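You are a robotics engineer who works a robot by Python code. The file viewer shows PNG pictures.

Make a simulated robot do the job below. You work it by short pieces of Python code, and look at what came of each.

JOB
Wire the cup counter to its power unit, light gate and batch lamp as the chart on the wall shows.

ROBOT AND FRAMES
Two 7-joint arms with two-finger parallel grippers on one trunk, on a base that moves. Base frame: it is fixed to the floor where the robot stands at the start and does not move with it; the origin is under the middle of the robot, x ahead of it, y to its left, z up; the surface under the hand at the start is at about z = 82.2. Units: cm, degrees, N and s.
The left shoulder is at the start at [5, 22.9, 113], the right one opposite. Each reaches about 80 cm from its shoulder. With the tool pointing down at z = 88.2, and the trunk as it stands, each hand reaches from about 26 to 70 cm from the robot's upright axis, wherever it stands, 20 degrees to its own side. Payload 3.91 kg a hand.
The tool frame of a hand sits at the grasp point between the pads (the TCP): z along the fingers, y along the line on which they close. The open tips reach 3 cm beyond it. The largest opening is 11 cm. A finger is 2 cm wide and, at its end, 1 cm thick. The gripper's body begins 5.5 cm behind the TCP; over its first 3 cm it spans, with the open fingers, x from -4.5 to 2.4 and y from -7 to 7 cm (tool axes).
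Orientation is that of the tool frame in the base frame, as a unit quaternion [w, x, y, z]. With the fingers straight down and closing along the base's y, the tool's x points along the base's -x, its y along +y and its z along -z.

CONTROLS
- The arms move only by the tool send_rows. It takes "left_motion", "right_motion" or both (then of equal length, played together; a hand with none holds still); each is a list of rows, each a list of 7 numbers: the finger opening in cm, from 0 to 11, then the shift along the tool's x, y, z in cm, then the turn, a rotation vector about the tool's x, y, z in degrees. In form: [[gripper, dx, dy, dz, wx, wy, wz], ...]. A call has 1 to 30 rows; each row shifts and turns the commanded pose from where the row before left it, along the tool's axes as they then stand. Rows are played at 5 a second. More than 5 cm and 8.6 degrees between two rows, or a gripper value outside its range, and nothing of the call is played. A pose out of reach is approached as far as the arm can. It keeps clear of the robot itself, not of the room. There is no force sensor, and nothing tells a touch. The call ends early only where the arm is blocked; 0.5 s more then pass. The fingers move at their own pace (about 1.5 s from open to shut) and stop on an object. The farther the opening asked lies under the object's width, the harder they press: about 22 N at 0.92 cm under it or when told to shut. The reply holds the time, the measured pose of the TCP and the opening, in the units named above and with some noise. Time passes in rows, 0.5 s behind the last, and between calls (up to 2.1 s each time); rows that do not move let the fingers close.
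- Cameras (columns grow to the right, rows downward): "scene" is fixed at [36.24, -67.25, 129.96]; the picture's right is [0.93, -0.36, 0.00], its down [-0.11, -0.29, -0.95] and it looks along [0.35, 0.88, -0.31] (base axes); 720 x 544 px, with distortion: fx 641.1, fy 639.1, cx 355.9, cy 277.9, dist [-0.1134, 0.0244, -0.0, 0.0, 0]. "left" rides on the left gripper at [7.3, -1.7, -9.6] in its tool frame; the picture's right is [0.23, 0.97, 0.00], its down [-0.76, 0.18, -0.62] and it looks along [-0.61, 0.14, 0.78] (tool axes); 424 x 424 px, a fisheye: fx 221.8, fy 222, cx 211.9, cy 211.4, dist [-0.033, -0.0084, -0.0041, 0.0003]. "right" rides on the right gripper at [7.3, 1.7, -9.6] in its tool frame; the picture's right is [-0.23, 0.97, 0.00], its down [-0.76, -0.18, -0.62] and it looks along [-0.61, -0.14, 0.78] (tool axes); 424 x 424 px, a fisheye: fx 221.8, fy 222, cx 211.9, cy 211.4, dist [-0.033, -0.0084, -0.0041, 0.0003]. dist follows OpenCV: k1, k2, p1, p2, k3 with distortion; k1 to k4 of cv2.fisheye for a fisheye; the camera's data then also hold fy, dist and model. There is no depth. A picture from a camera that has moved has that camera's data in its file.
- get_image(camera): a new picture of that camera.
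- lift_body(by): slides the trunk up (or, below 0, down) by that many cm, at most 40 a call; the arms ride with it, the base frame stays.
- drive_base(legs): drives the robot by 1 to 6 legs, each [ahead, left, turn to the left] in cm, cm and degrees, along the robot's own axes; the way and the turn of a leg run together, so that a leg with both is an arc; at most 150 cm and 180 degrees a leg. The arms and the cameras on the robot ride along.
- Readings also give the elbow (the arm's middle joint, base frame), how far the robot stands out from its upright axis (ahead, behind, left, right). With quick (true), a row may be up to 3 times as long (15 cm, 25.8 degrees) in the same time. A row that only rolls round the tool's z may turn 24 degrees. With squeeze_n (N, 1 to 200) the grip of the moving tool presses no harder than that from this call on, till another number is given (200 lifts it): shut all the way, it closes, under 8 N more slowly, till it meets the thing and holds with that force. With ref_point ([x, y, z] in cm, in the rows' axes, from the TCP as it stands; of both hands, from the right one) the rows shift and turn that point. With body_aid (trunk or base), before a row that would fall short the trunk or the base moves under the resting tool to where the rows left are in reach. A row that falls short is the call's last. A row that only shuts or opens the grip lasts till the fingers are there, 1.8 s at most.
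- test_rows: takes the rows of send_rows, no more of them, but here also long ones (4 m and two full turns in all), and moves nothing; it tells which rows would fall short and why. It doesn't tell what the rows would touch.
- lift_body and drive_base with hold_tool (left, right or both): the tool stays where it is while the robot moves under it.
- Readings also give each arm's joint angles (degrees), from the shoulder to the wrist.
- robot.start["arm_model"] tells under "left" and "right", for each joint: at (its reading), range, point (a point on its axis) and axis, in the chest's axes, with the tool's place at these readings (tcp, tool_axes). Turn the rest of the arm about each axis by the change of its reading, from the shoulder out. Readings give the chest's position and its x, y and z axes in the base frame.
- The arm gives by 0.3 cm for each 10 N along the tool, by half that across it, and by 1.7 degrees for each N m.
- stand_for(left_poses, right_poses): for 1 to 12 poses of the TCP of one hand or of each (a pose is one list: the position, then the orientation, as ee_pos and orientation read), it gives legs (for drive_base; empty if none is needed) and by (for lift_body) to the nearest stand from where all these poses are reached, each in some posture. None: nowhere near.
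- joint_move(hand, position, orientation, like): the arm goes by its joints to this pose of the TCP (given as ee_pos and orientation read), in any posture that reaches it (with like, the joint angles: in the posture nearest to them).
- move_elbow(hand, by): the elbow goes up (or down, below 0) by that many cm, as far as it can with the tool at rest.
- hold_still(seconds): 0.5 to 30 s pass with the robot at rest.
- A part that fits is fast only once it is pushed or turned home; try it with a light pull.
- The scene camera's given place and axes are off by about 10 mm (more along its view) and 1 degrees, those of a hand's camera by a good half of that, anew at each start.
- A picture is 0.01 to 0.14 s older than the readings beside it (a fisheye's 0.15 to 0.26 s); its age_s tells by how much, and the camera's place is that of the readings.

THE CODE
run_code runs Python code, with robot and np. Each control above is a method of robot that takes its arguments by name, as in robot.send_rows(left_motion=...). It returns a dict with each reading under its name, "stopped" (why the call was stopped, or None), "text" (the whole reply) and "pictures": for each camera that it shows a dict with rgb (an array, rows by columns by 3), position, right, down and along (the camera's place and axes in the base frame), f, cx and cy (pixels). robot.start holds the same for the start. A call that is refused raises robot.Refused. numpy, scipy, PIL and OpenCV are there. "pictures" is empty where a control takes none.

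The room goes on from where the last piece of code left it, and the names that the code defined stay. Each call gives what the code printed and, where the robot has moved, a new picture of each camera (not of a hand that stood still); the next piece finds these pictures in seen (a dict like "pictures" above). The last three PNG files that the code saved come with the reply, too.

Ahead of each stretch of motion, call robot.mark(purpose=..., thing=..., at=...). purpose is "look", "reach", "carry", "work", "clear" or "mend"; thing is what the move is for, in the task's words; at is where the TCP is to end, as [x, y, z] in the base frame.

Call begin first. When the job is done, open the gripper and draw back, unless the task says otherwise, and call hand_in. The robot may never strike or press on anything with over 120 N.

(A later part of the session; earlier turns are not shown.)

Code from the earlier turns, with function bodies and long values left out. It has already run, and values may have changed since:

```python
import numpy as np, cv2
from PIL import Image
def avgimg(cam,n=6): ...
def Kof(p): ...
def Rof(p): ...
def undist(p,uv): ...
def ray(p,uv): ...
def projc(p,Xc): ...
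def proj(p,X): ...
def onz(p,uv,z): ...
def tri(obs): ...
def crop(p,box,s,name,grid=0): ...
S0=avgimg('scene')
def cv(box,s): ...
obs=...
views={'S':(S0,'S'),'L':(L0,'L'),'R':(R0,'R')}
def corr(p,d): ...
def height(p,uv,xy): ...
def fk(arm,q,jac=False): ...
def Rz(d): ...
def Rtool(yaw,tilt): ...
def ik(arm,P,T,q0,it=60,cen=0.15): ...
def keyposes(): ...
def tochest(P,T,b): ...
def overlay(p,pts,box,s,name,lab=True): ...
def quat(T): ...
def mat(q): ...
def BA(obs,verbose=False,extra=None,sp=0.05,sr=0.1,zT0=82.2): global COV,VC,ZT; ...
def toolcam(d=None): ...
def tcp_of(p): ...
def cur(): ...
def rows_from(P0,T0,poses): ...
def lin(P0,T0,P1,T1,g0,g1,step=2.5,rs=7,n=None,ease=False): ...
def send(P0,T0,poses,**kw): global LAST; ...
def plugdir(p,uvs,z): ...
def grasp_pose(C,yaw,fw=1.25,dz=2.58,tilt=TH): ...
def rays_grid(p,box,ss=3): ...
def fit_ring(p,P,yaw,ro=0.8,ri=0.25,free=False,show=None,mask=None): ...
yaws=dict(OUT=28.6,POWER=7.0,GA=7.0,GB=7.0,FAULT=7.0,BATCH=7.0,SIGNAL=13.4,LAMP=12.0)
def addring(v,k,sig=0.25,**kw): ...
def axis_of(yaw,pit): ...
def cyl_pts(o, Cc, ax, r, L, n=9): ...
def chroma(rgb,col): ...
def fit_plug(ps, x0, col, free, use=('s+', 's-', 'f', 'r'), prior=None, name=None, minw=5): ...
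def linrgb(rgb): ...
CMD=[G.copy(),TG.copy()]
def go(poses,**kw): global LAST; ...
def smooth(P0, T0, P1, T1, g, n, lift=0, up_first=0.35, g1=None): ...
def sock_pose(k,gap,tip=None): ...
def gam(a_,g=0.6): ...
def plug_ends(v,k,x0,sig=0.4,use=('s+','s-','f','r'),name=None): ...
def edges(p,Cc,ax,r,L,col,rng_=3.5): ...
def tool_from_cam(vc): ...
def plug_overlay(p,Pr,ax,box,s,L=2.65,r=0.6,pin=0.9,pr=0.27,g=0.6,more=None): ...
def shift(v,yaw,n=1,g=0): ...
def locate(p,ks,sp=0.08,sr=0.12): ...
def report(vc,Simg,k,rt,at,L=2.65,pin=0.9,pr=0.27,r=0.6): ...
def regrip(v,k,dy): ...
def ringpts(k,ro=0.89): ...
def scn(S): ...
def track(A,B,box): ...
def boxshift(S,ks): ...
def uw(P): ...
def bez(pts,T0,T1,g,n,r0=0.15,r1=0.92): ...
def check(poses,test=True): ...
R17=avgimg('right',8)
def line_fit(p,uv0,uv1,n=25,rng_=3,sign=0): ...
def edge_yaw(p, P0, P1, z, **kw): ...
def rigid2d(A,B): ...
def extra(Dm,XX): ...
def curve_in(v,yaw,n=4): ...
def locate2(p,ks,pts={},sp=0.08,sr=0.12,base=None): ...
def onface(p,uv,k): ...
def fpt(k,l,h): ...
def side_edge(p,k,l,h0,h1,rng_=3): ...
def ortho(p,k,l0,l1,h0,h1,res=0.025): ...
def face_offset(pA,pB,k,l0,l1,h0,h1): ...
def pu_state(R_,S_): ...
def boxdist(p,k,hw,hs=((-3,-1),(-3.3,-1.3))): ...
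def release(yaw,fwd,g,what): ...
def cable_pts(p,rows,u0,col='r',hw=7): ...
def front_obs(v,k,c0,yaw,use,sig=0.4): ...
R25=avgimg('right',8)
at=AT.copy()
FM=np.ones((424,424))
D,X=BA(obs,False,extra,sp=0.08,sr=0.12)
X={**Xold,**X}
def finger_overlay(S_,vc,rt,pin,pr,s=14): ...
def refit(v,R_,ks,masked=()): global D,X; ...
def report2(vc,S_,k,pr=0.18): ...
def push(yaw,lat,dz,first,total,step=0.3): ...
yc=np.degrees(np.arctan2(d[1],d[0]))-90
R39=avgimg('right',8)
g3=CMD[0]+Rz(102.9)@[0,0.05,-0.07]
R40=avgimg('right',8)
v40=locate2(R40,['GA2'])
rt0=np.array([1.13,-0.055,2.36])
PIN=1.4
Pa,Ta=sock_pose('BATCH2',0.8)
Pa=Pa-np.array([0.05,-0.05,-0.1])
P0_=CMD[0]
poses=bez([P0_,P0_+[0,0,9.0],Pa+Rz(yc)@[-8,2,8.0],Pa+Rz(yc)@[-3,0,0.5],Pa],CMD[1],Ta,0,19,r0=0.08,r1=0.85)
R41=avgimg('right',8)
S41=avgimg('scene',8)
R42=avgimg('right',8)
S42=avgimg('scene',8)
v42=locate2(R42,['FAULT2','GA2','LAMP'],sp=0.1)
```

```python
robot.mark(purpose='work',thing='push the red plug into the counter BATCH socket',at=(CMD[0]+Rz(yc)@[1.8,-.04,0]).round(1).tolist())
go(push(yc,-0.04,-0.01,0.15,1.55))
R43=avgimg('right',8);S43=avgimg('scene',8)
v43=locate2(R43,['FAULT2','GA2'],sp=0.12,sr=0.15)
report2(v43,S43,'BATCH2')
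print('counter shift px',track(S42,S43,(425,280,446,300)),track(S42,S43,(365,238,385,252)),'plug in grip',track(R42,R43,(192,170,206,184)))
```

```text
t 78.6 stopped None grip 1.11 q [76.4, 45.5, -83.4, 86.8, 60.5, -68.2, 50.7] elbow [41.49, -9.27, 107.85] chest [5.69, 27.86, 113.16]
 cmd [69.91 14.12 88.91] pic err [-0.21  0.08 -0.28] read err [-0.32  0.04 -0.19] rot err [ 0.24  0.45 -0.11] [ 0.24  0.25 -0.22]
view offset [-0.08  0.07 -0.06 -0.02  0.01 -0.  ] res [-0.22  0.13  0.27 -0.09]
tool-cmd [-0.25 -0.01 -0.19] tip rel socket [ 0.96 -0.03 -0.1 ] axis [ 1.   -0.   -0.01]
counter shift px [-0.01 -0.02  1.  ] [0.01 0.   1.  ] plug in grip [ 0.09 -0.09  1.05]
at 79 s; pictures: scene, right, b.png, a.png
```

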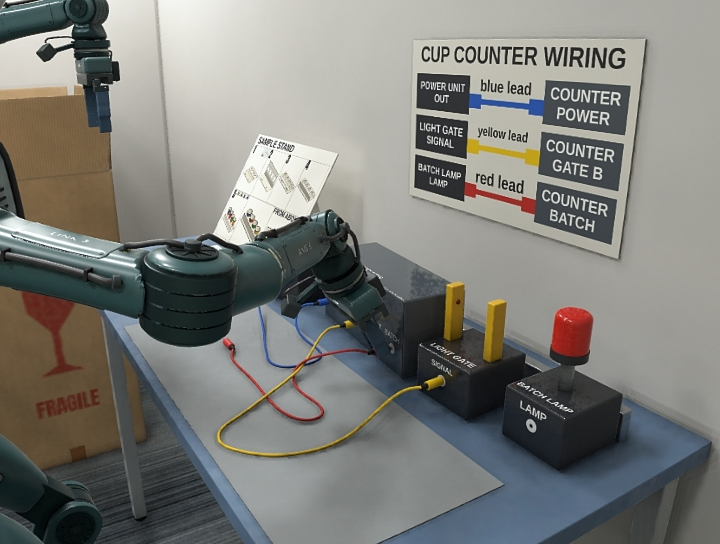

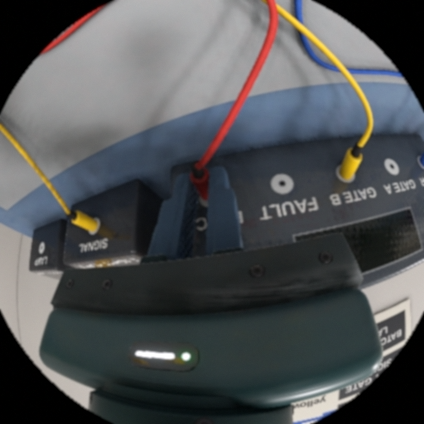

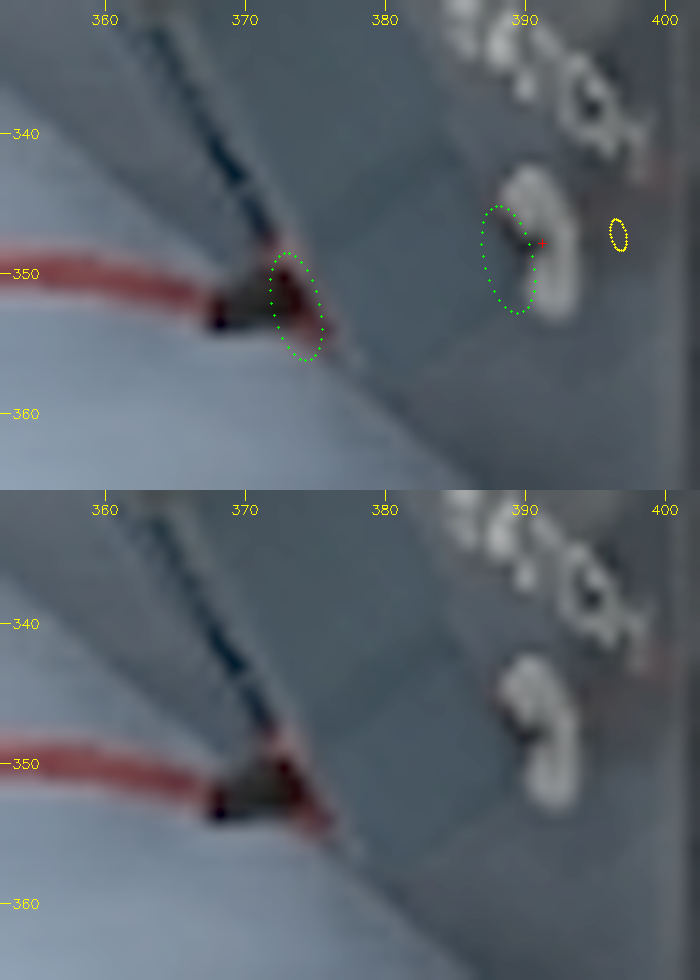

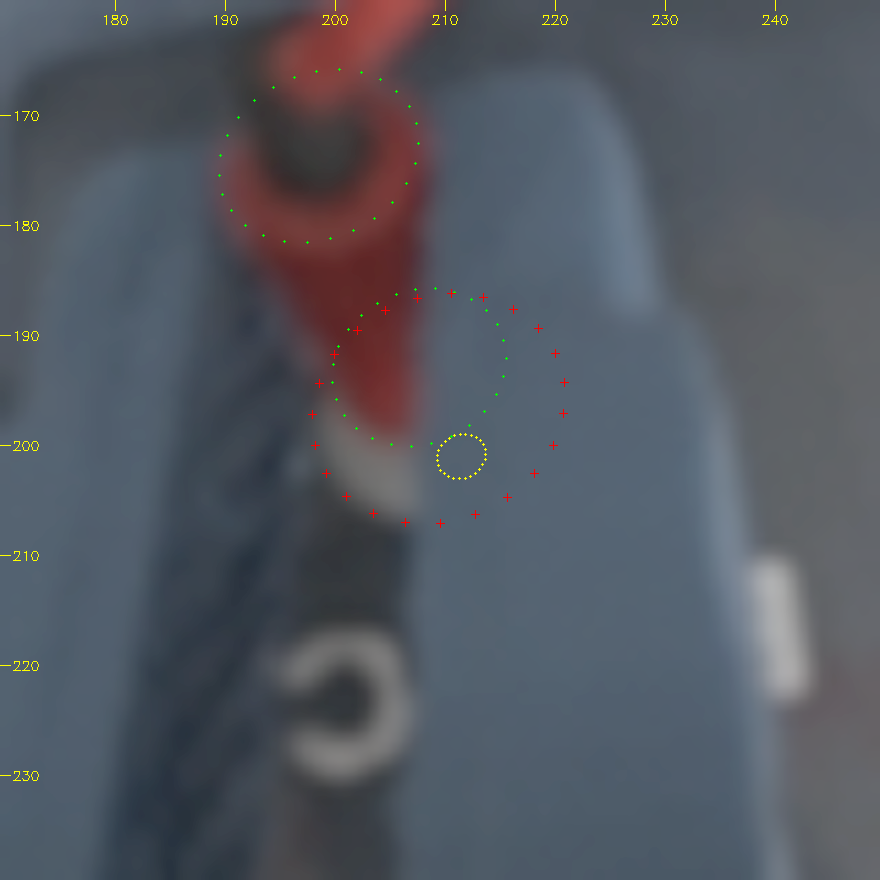

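```python
go(shift([1.0,0,0],yc,3))
R44=avgimg('right',8);S44=avgimg('scene',8)
v44=locate2(R44,['FAULT2','GA2'],sp=0.12,sr=0.15)
report2(v44,S44,'BATCH2')
print('counter shift px',track(S42,S44,(425,280,446,300)),track(S42,S44,(365,238,385,252)),'plug in grip',track(R42,R44,(192,170,206,184)))
```

```text
t 79.7 stopped None grip 1.11 q [76.5, 44.5, -83.2, 84.5, 61.3, -68.3, 49.1] elbow [41.61, -8.72, 107.75] chest [5.63, 27.75, 113.1]
 cmd [70.9  14.24 88.91] pic err [-0.78 -0.15 -0.14] read err [-0.68  0.04 -0.17] rot err [ 0.02  0.91 -0.06] [ 0.07  0.83 -0.13]
view offset [ 0.11  0.03  0.08 -0.02 -0.01  0.04] res [ 0.24 -0.12 -0.29  0.2 ]
tool-cmd [-0.68 -0.05 -0.13] tip rel socket [ 1.5  -0.03 -0.07] axis [ 1.   -0.   -0.02]
counter shift px [-0.01 -0.04  1.  ] [0.04 0.   1.  ] plug in grip [-0.23 -0.43  0.95]
at 80 s; pictures: scene, right, b.png, a.png
```

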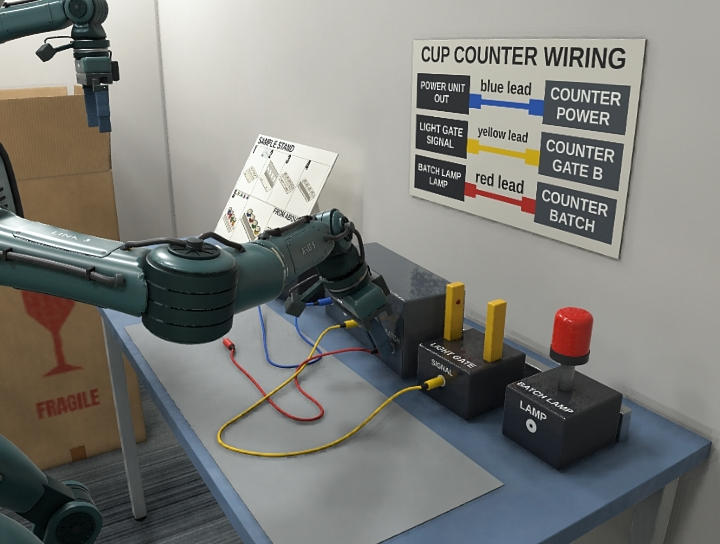

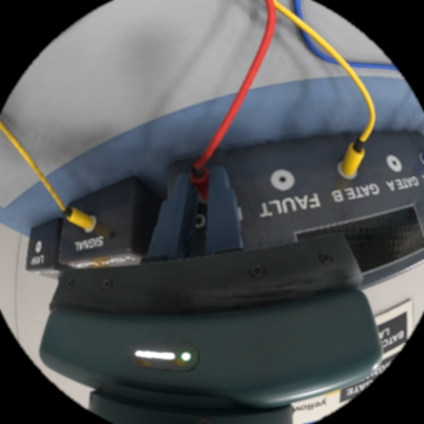

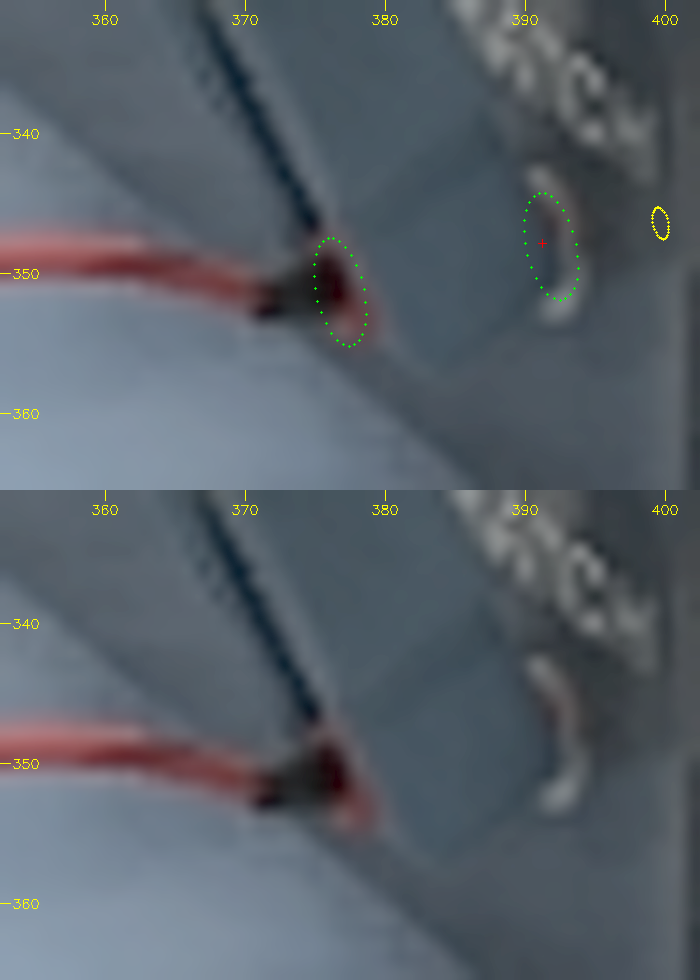

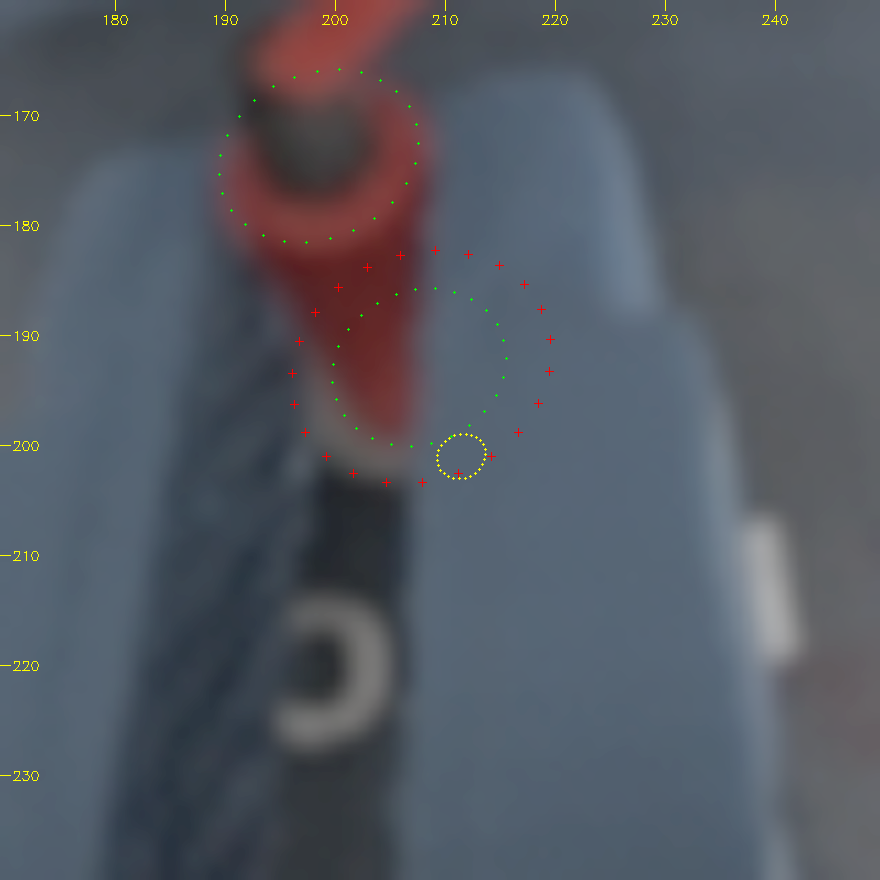

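```python
robot.mark(purpose='work',thing='light pull on the red plug in BATCH',at=(CMD[0]+Rz(yc)@[-.87,0,0]).round(1).tolist())
go(shift([-0.87,0,0],yc,3))
R45=avgimg('right',8);S45=avgimg('scene',8)
v45=locate2(R45,['FAULT2','GA2'],sp=0.12,sr=0.15)
report2(v45,S45,'BATCH2')
print('label',track(R44,R45,(194,210,206,230)),'r1',track(S0,S45,(220,338,235,350)))
crop(S45,(200,290,460,470),4.6,'a.png',10);
```

```text
t 80.5 stopped None grip 1.11 q [76.2, 45.2, -83.1, 86.0, 60.1, -67.9, 50.4] elbow [41.68, -9.15, 107.79] chest [5.91, 27.86, 113.16]
 cmd [70.04 14.14 88.91] pic err [ 0.06  0.09 -0.15] read err [ 0.09 -0.02 -0.2 ] rot err [ 0.32  0.02 -0.14] [ 0.34 -0.08 -0.09]
view offset [-0.02 -0.01  0.12 -0.02 -0.06 -0.08] res [ 0.16  0.2  -0.35 -0.22]
tool-cmd [ 0.16  0.05 -0.21] tip rel socket [ 1.52 -0.03 -0.08] axis [ 1. -0.  0.]
label [0.01 0.2  0.96] r1 [0.06 0.09 0.94]
at 81 s; pictures: scene, b.png, a.png
```

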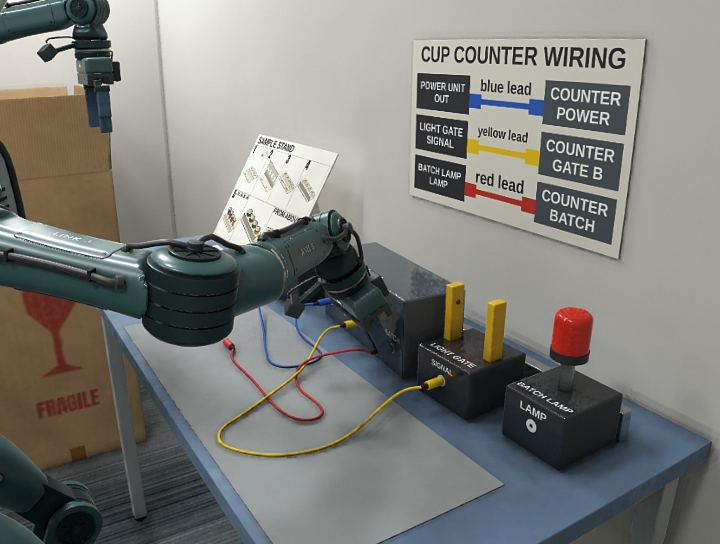

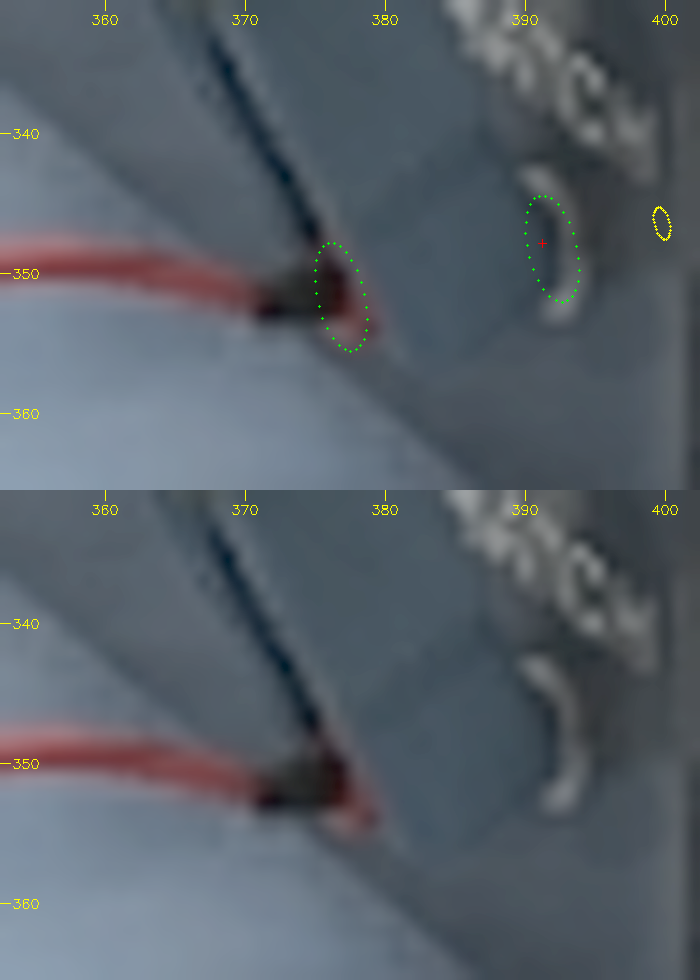

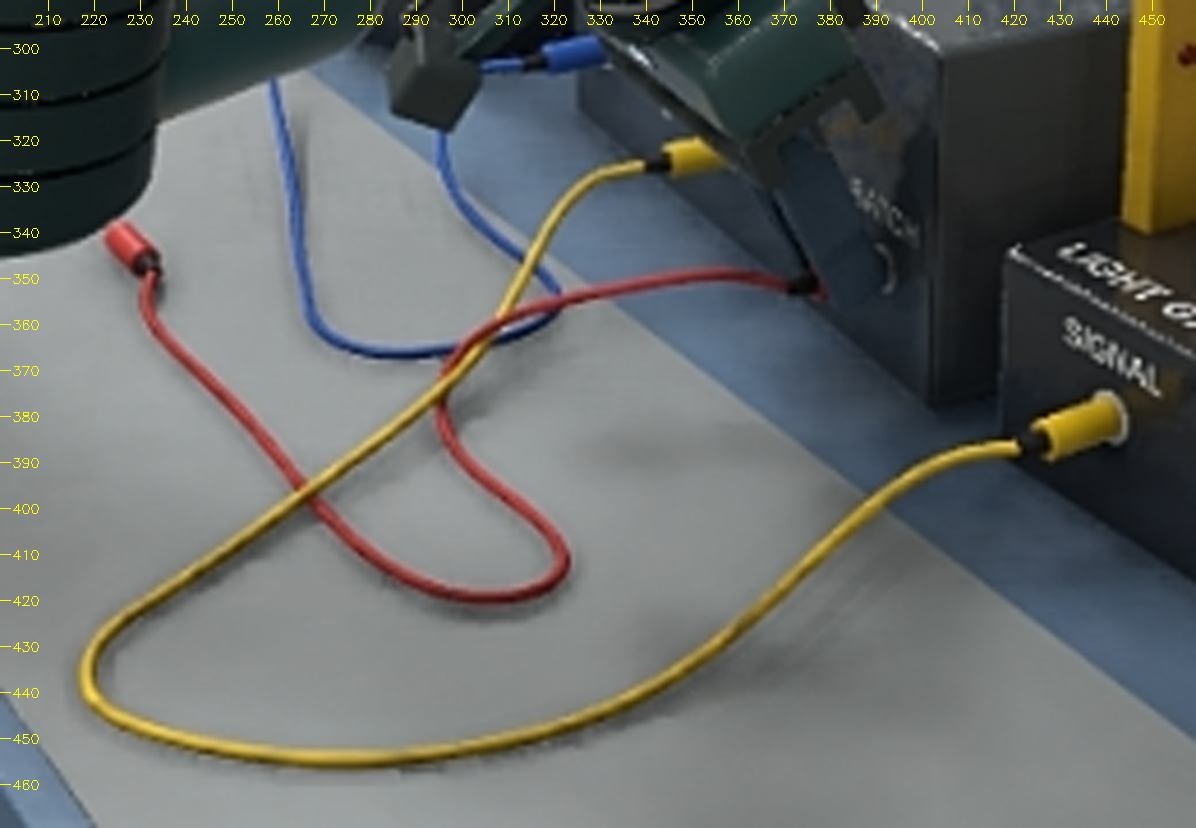

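```python
Cr1=(X['r1r']+X['r1f'])/2;d=X['r1f']-X['r1r'];yr1=np.degrees(np.arctan2(d[1],d[0]));print(Cr1,yr1)
G,TG=grasp_pose(Cr1,yr1,fw=1.4,dz=2.67);G=G-[0.0,0.1,-0.13]
pre=G-TG[:,2]*2.6
poses1,up=release(yc,0.12,2.4,'red plug in BATCH')
poses2=bez([up,up-CMD[1][:,2]*6,pre+[2,-3,6],pre],CMD[1],TG,2.4,16,r0=0.06,r1=0.95)
check(poses1+poses2)
go(poses1)
robot.mark(purpose='reach',thing='other red lead plug',at=G.round(1).tolist())
go(poses2)
R46=avgimg('right',8);S46=avgimg('scene',8)
v46=locate2(R46,['GA2'])
x,e=fit_plug([v46],[*Cr1[:2],82.7,yr1,0,.6,2.68],'r',[0,1,3],minw=2,name='a.png');print(x,e,tool_from_cam(v46)[0]-CMD[0])
Image.fromarray(gam(crop(S46,(310,290,410,370),10,None,10),.7)).save('b.png')
```

```text
[50.31 31.47 82.69] 103.11443024207075
max step 1.99 max turn 7.62 n 20
low corner [[70.6, 14.2, 85.8], [70.6, 14.2, 85.8], [70.6, 14.2, 85.8], [69.8, 14.1, 87.4], [69.2, 14.2, 88.3], [68.3, 14.6, 89.1], [67.3, 15.2, 89.6], [66.0, 16.0, 90.1], [64.7, 17.0, 90.3], [63.2, 18.1, 90.5], [61.7, 19.3, 90.4], [60.1, 20.6, 90.3], [58.6, 21.9, 90.0], [57.1, 23.2, 89.6], [55.6, 24.5, 89.0], [54.3, 25.7, 88.4], [53.1, 26.8, 87.6], [52.1, 27.8, 86.7], [51.3, 28.7, 85.8], [50.8, 29.3, 84.7]]
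every row is in reach
t 81.8 stopped None grip 2.43 q [77.3, 46.6, -82.3, 89.1, 60.6, -70.2, 51.1] elbow [41.2, -10.03, 108.52] chest [5.87, 27.86, 113.16]
 cmd [69.34 14.06 90.52] pic err [ 0.03  0.01 -0.19] read err [ 0.01  0.07 -0.19] rot err [ 0.18 -0.01 -0.18] [ 0.23 -0.09 -0.11]
t 85.4 stopped None grip 2.43 q [74.2, 41.9, -84.8, 103.3, 92.2, -64.0, -34.2] elbow [42.32, -7.68, 106.65] chest [5.76, 27.82, 112.84]
 cmd [50.89 28.86 87.81] pic err [ 0.13  0.14 -0.19] read err [ 0.15  0.02 -0.31] rot err [ 0.31 -0.24  0.06] [ 0.46 -0.18  0.03]
view offset [-0.05 -0.04 -0.06  0.02 -0.08  0.03] res [-0.32 -0.1 ]
[ 50.42  31.59  82.7  101.87   0.     0.6    2.68] 0.32746467522046485 [ 0.19  0.06 -0.21]
at 85 s; pictures: scene, right, a.png, b.png
```

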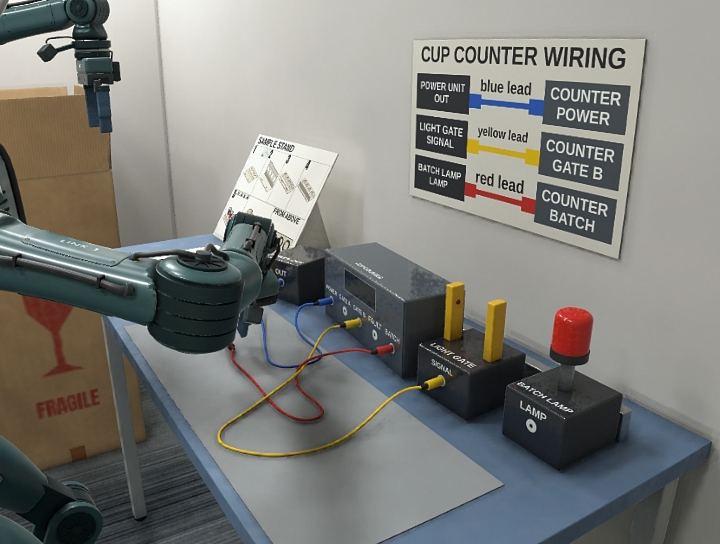

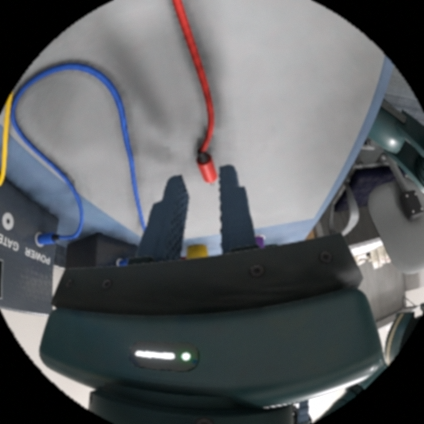

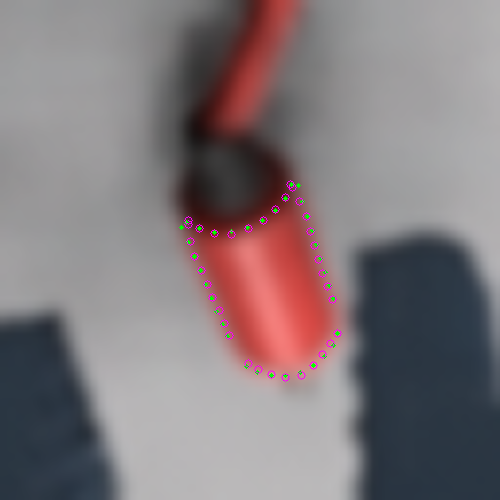

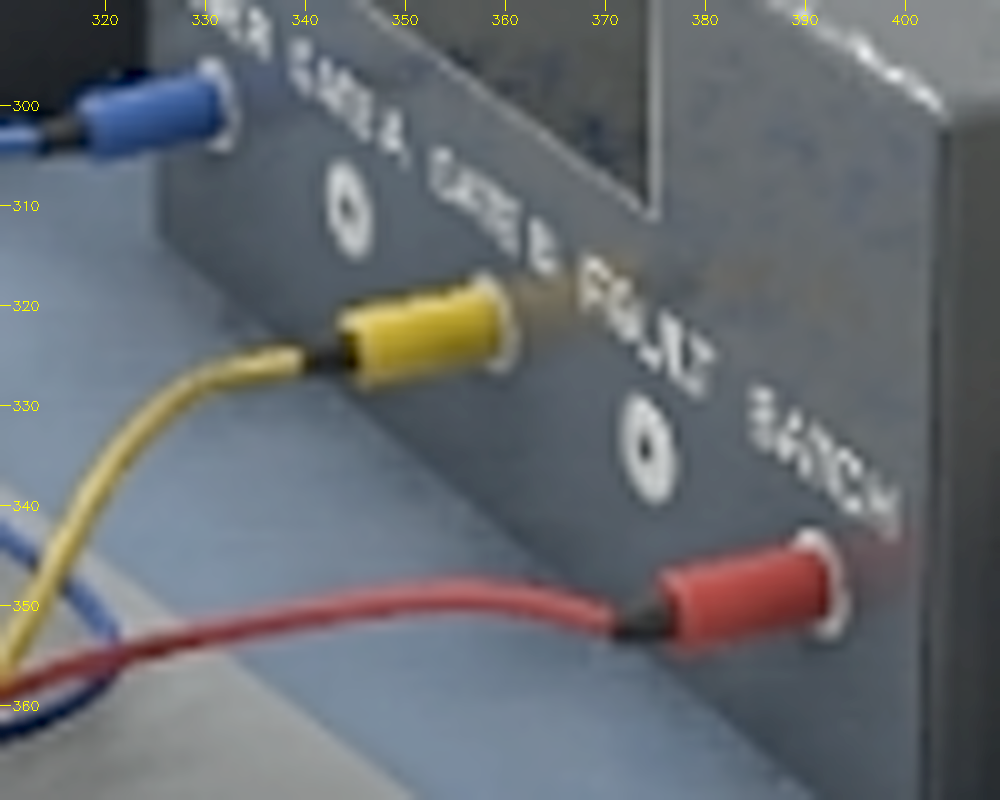

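```python
G,TG=grasp_pose(x[:3],102.4,fw=1.42,dz=2.68);Gc=G+Rz(102.4)@[0,0.05,0]-np.array([0.17,0.07,-0.22])
go(lin(CMD[0],CMD[1],Gc,TG,2.4,2.4,n=3,ease=True)+[(0,Gc,TG)])
R47=avgimg('right',8)
Image.fromarray(np.hstack([gam(crop(q,(175,150,235,215),10,None,10),.7) for q in (R47,R40)])).save('a.png')
v47=locate2(R47,['GA2']);print(tool_from_cam(v47)[0],track(R40,R47,(190,170,208,202)))
```

```text
t 86.9 stopped None grip 1.14 q [72.0, 39.6, -86.1, 102.2, 89.0, -61.7, -32.1] elbow [42.36, -6.83, 105.07] chest [5.76, 27.82, 112.84]
 cmd [50.51 30.13 85.6 ] pic err [ 0.01  0.09 -0.15] read err [ 0.03  0.09 -0.35] rot err [ 0.2   0.08 -0.25] [ 0.4   0.04 -0.21]
view offset [-0.03 -0.05 -0.04  0.02 -0.05  0.05] res [-0.21 -0.14]
[50.55 30.16 85.41] [0.11 0.05 0.97]
at 87 s; pictures: scene, right, a.png
```

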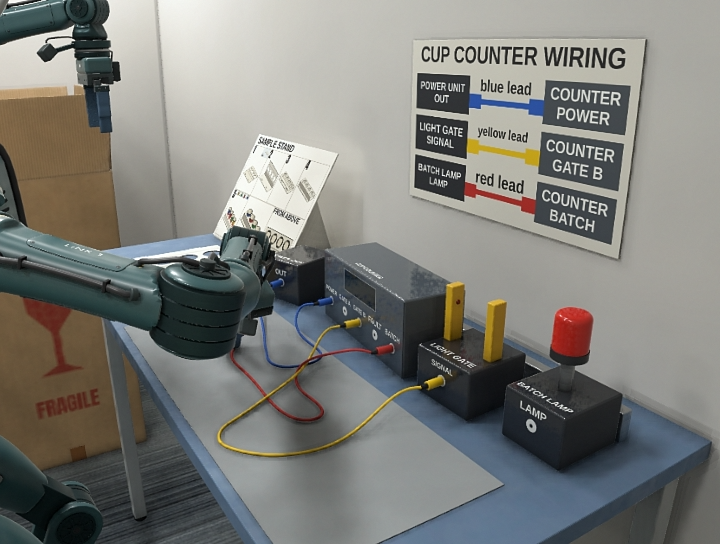

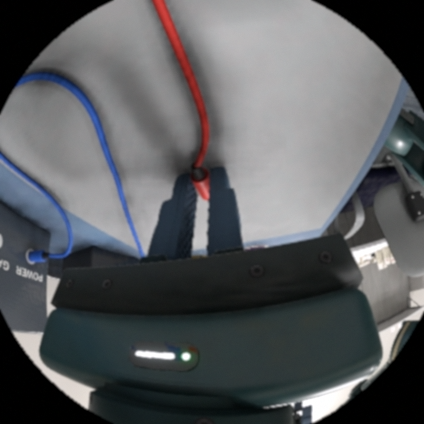

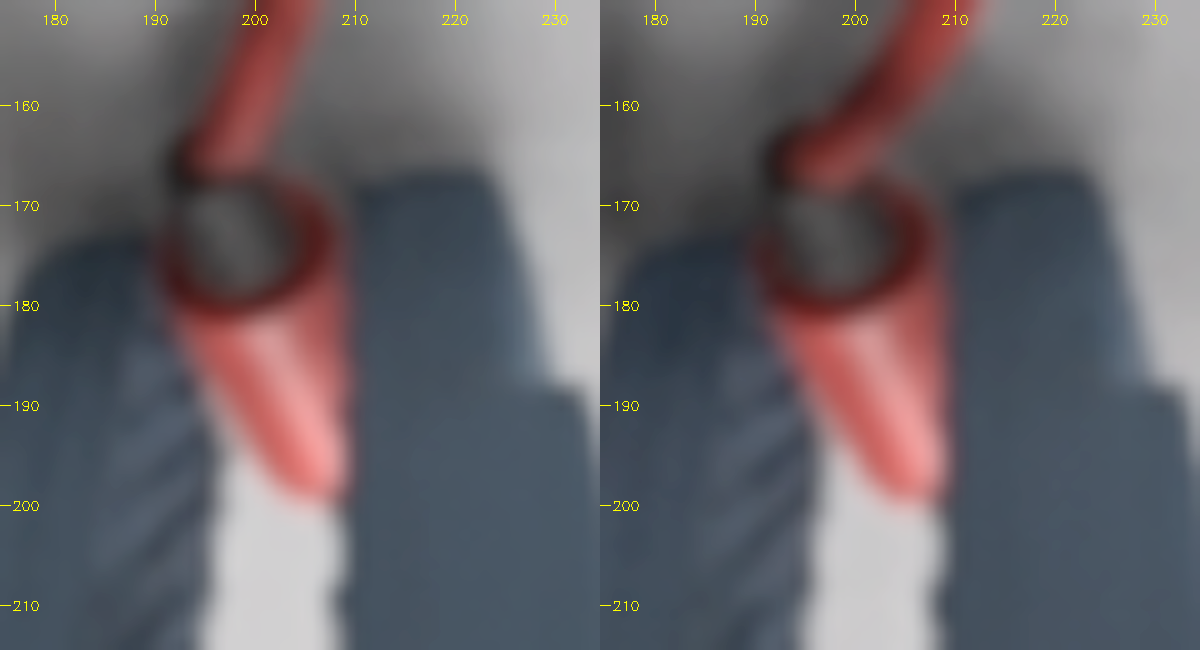

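```python
yaws['LAMP']=12.1
Pa,Ta=sock_pose('LAMP',2.2);Pa=Pa+Rz(12.1)@[0,6.2,0.2]
P0_=CMD[0]
PATH=bez([P0_,P0_+[0,0,12.0],np.array([57,8,99.]),Pa+Rz(12.1)@[-9,3,4.0],Pa],CMD[1],Ta,0,27,r0=0.08,r1=0.8)
check(PATH)
robot.mark(purpose='carry',thing='red lead plug to the batch lamp LAMP socket',at=sock_pose('LAMP',0.3)[0].round(1).tolist())
go(PATH[:20])
S48=avgimg('scene',4)
crop(S48,(180,270,540,490),3.4,'a.png',20);
```

```text
max step 2.21 max turn 5.22 n 27
low corner [[50.5, 30.4, 84.2], [50.6, 29.9, 85.7], [50.9, 29.1, 87.0], [51.2, 28.1, 88.2], [51.7, 26.8, 89.3], [52.2, 25.3, 90.2], [52.8, 23.7, 90.9], [53.4, 21.9, 91.5], [54.1, 20.0, 92.0], [54.9, 18.0, 92.3], [55.7, 16.0, 92.5], [56.5, 13.9, 92.6], [57.4, 11.9, 92.6], [58.4, 9.8, 92.5], [59.3, 7.8, 92.3], [60.3, 5.9, 92.0], [61.4, 4.0, 91.6], [62.4, 2.2, 91.2], [63.5, 0.5, 90.7], [64.6, -1.0, 90.2], [65.8, -2.4, 89.6], [66.9, -3.6, 89.0], [68.1, -4.6, 88.4], [69.4, -5.5, 87.7], [70.7, -6.1, 87.1], [72.0, -6.6, 86.5], [73.4, -6.9, 85.9]]
every row is in reach
t 91.3 stopped None grip 1.14 q [75.1, 74.6, -78.0, 100.6, 76.0, -62.7, 21.9] elbow [30.88, -20.68, 111.18] chest [5.79, 27.8, 113.16]
 cmd [64.17 -1.13 93.32] pic err [-0.06  0.01 -0.26] read err [-0.08 -0.08 -0.22] rot err [ 0.11 -0.14 -0.32] [ 0.18 -0.26 -0.44]
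at 92 s; pictures: scene, right, a.png
```

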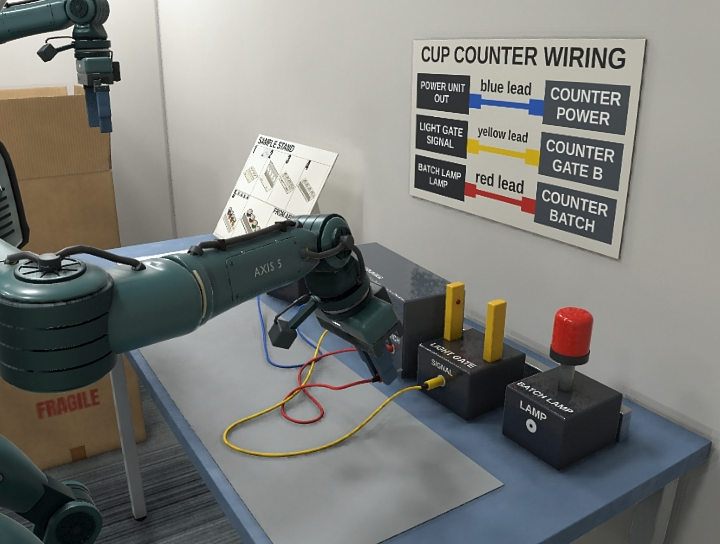

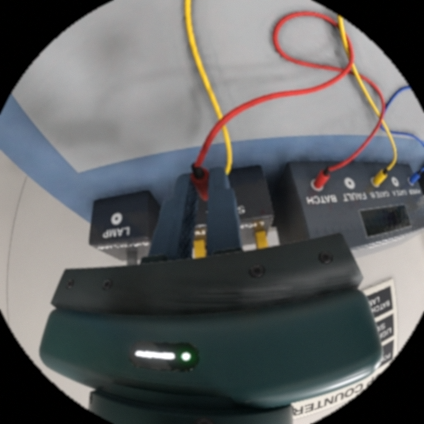

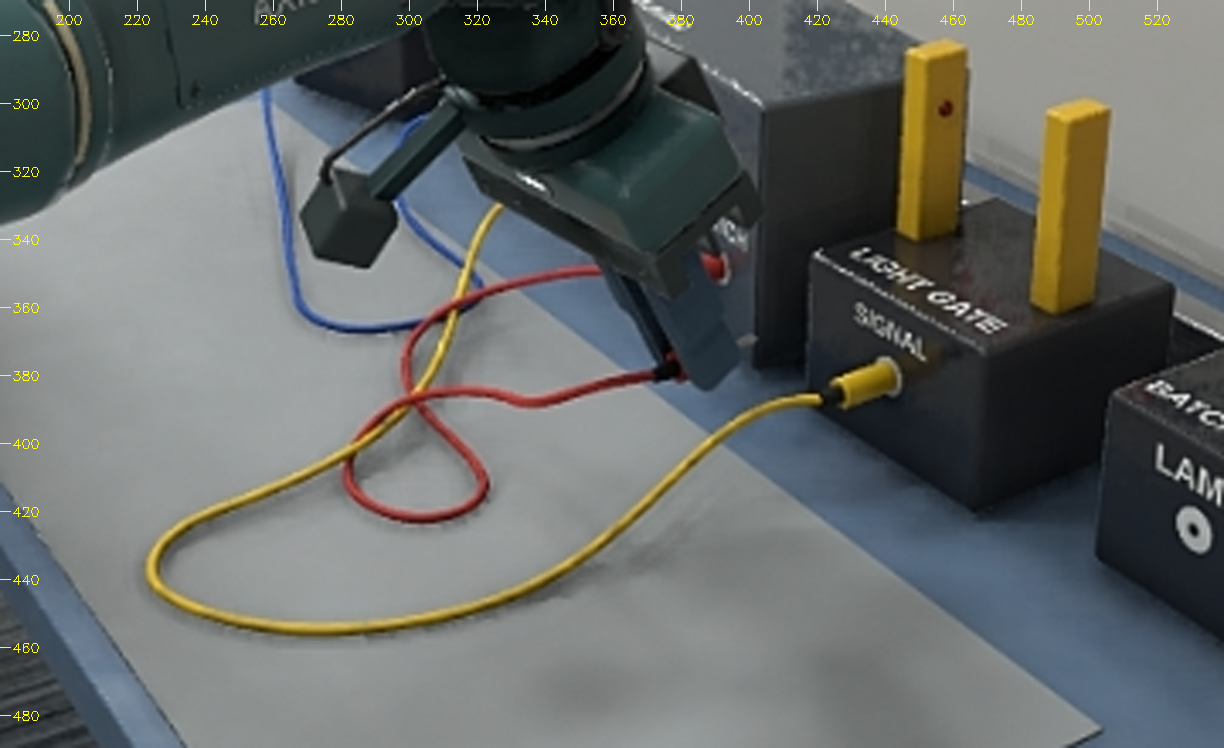

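```python
go(PATH[20:])
R49=avgimg('right',8);S49=avgimg('scene',8)
refit('R49',R49,['LAMP','FAULT2'])
P,T=tool_from_cam(VC['R49']);rel=Rz(12.1).T@(P+T@(rt0+at*(2.65+PIN))-X['LAMP']);print(P-CMD[0],rel,Rz(12.1).T@T@at,X['LAMP'])
e=X['blL']-X['blR'];print(edge_yaw(VC['R49'],X['blR']+e*.05,X['blR']+e*.6,82.3,rng_=2))
Image.fromarray(plug_overlay(VC['R49'],P+T@rt0,T@at,(115,155,225,255),9,pin=PIN,pr=.2,more=ringpts('LAMP'))).save('a.png')
Image.fromarray(finger_overlay(S49,VC['R49'],rt0,PIN,.18,16)).save('b.png')
crop(S49,(200,290,560,490),3.4,'c.png',20);print('plug in grip',track(R42,R49,(192,170,206,184)))
```

```text
t 93.5 stopped None grip 1.14 q [74.9, 62.9, -81.0, 70.7, 81.5, -56.5, 8.2] elbow [35.85, -16.39, 109.04] chest [5.86, 27.88, 112.92]
 cmd [72.92 -6.97 89.  ] pic err [ 0.04  0.02 -0.45] read err [ 0.03 -0.02 -0.25] rot err [ 0.21 -0.05  0.04] [ 0.17 -0.22  0.1 ]
R49 LAMP [151.62 222.83] [-0.07 -0.25  0.03] 15.7
Traceback (most recent call last):
  File "code18", line 5, in addring
    uv,x,e=fit_ring(VC[v],X[k],yaws[k],ro=0.89,ri=RI.get(k,0.25),**kw)
           ~~~~~~~~^^^^^^^^^^^^^^^^^^^^^^^^^^^^^^^^^^^^^^^^^^^^^^^^^^^
  File "code17", line 13, in fit_ring
    ss=3;d=rays_grid(p,box,ss);o=np.array(p['position'])
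           ~~~~~~~~~^^^^^^^^^^
  File "code17", line 6, in rays_grid
    U,Vv=np.meshgrid(us,vs);n=undist(p,np.stack([U.ravel(),Vv.ravel()],1))
                              ~~~~~~^^^^^^^^^^^^^^^^^^^^^^^^^^^^^^^^^^^^^^
  File "code2", line 15, in undist
    if p['model']=='fisheye': return cv2.fisheye.undistortPoints(uv,Kof(p),np.array(p['dist'],float)).reshape(-1,2)
                                     ^^^^^^^^^^^^^^^^^^^^^^^^^^^^^^^^^^^^^^^^^^^^^^^^^^^^^^^^^^^^^^^^^^^^^^^^
AttributeError: 'NoneType' object has no attribute 'reshape'
at 94 s; pictures: scene, right
```

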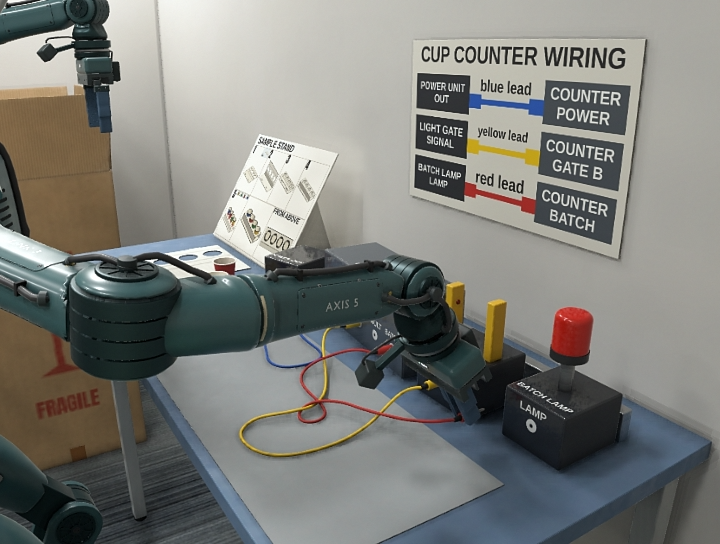

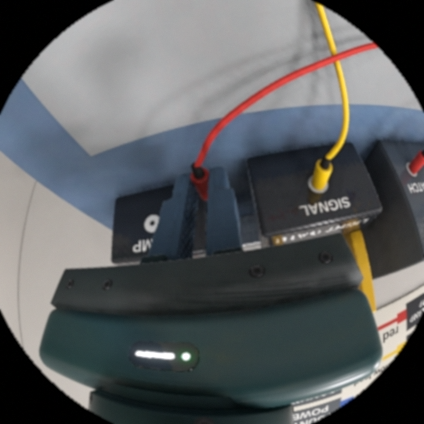

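```python
obs['LAMP'].pop('R49',None)
P,T=tcp_of(R49);R49b=dict(R49);R49b['position']=R49['position']+0.5*(np.array(LAST['right_ee_pos'])-P)
views['R49']=(R49b,'R');VC['R49']=corr(R49b,D['R'])
addring('R49','LAMP',0.25,mask=FM)
a1=overlay(VC['R49'],{k:X[k] for k in ['mat4','blR','LAMP','lgR']},(70,135,180,250),9,None)
Image.fromarray(gam(a1)).save('a.png')
Image.fromarray(finger_overlay(S49,VC['R49'],rt0,PIN,.18,16)).save('b.png')
crop(S49,(200,290,560,490),3.4,'c.png',20);print('plug in grip',track(R42,R49,(192,170,206,184)))
```

```text
R49 LAMP [151.8  222.98] [-0.07 -0.13  1.04] 2.9
plug in grip [0.64 0.3  0.82]
at 94 s; pictures: a.png, b.png, c.png
```

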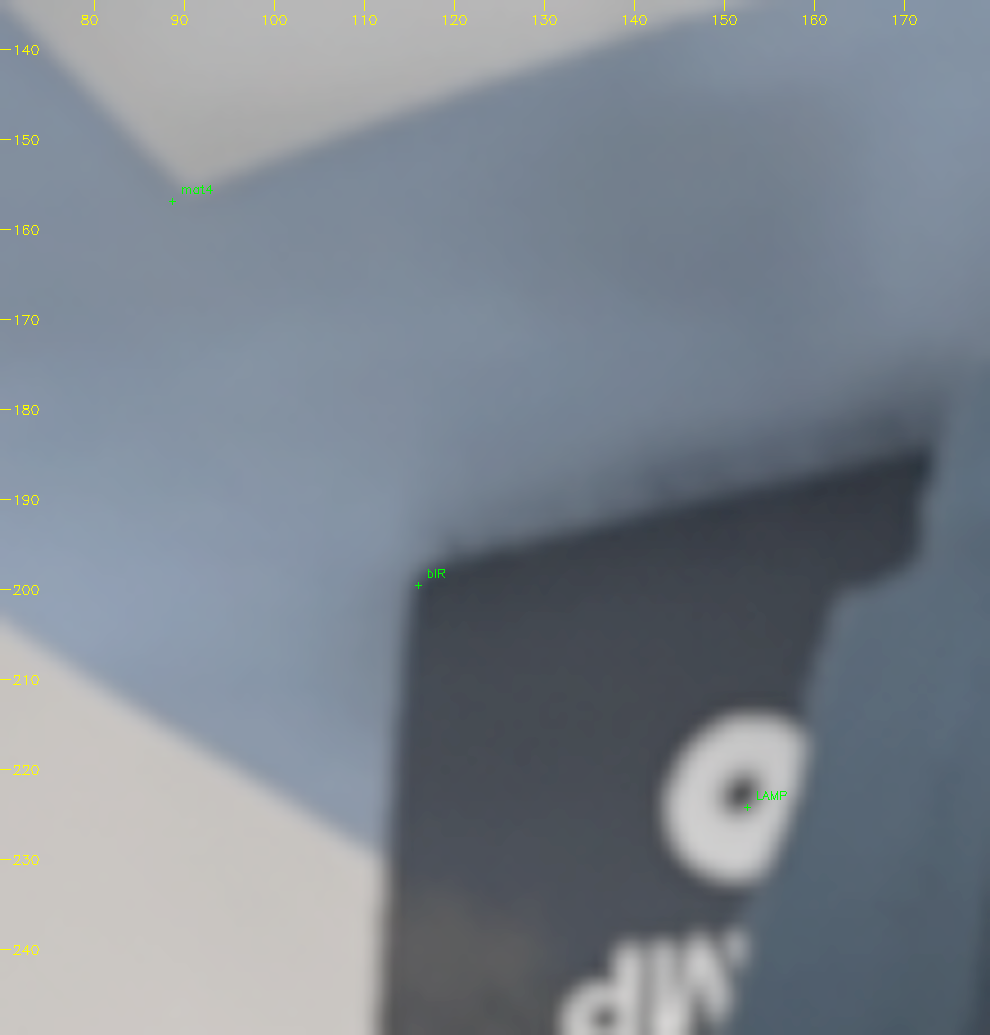

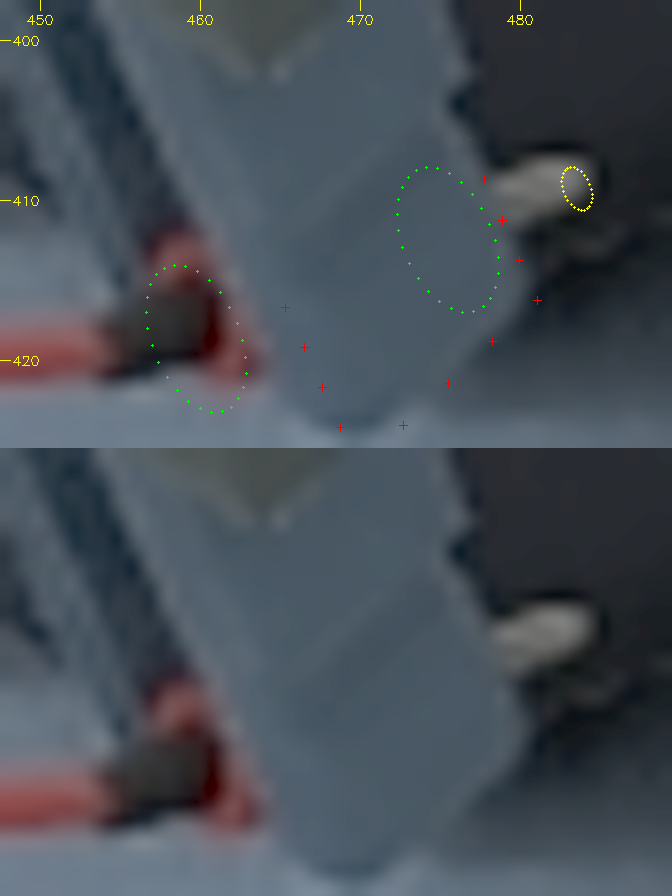

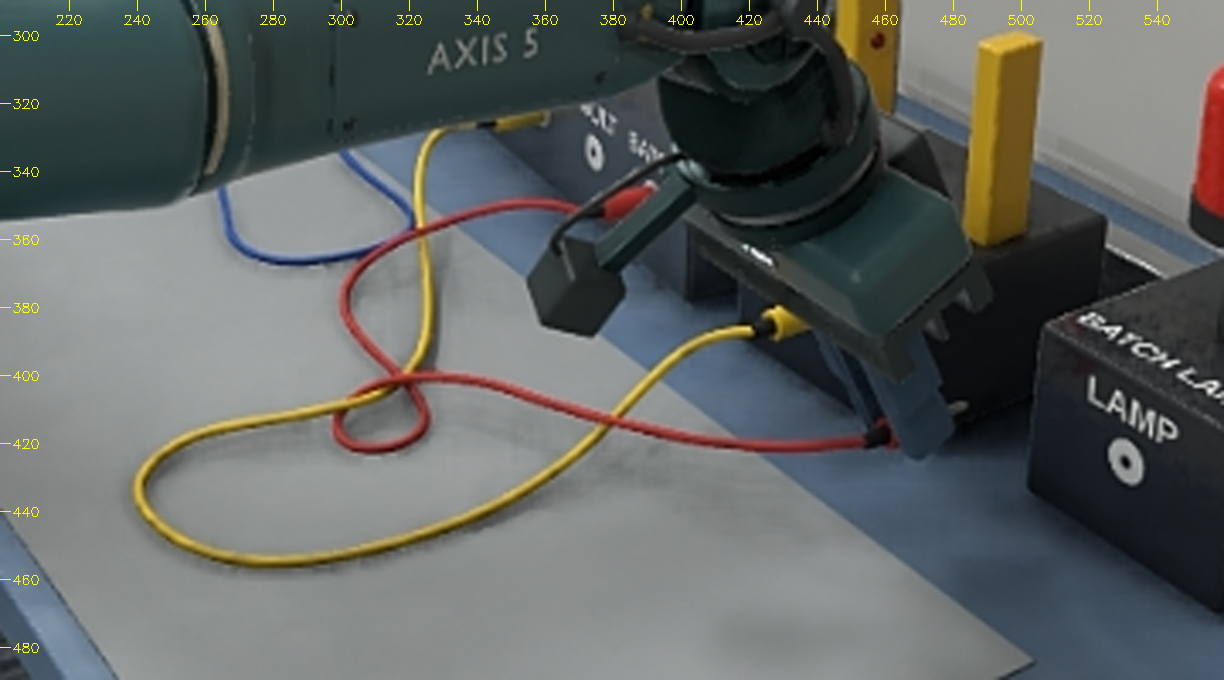

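```python
cb=cv((70,135),9);obs['mat4']['R49']=cb(187,196)+(0.6,)
Xold=dict(X);D,X=BA(obs,False,extra,sp=0.08,sr=0.12);X={**Xold,**X}
print({k:np.round(proj(VC['R49'],X[k])[0]-o['R49'][:2],2) for k,o in obs.items() if 'R49' in o})
P,T=tool_from_cam(VC['R49']);rel=Rz(12.1).T@(P+T@(rt0+at*(2.65+PIN))-X['LAMP']);print(P-CMD[0],rel,Rz(12.1).T@T@at,X['LAMP'])
e=X['blL']-X['blR'];print(edge_yaw(VC['R49'],X['blR']+e*.05,X['blR']+e*.6,82.3,rng_=2))
Image.fromarray(np.hstack([plug_overlay(VC['R49'],P+T@rt0,T@at,(180,155,225,215),12,pin=PIN,pr=.2),plug_overlay(v42,*(lambda PT:(PT[0]+PT[1]@rt0,PT[1]@at))(tool_from_cam(v42)),(180,155,225,215),12,pin=PIN,pr=.2)])).save('a.png')
Image.fromarray(finger_overlay(S49,VC['R49'],rt0,PIN,.18,16)).save('b.png')
for d in np.eye(3): print(proj(VC['S'],X['LAMP']+Rz(12.1)@d)-proj(VC['S'],X['LAMP']))
```

```text
D [[ 0.79 -0.07 -0.08 -1.68 -1.17 -0.28]
 [-0.2   0.17 -0.62 -0.55  0.64 -0.14]
 [ 0.65 -0.1  -0.67 -0.19 -0.31 -0.47]] sd R [0.05 0.05 0.05 0.1  0.1  0.08] zT 82.279 cost 56.0
{'LAMP': array([0.07, 0.09]), 'mat4': array([-0.33, -0.21])}
[ 0.05  0.02 -0.26] [-2.13  6.25 -0.04] [1. 0. 0.] [ 80.4  -11.79  86.17]
(np.float64(101.98361487137252), np.float64(0.013757906661973638), array([ 80.87, -13.44,  82.3 ]))
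[[ 5.61 -2.45]]
[[-5.88 -3.64]]
[[ 0.83 -6.89]]
at 94 s; pictures: a.png, b.png
```

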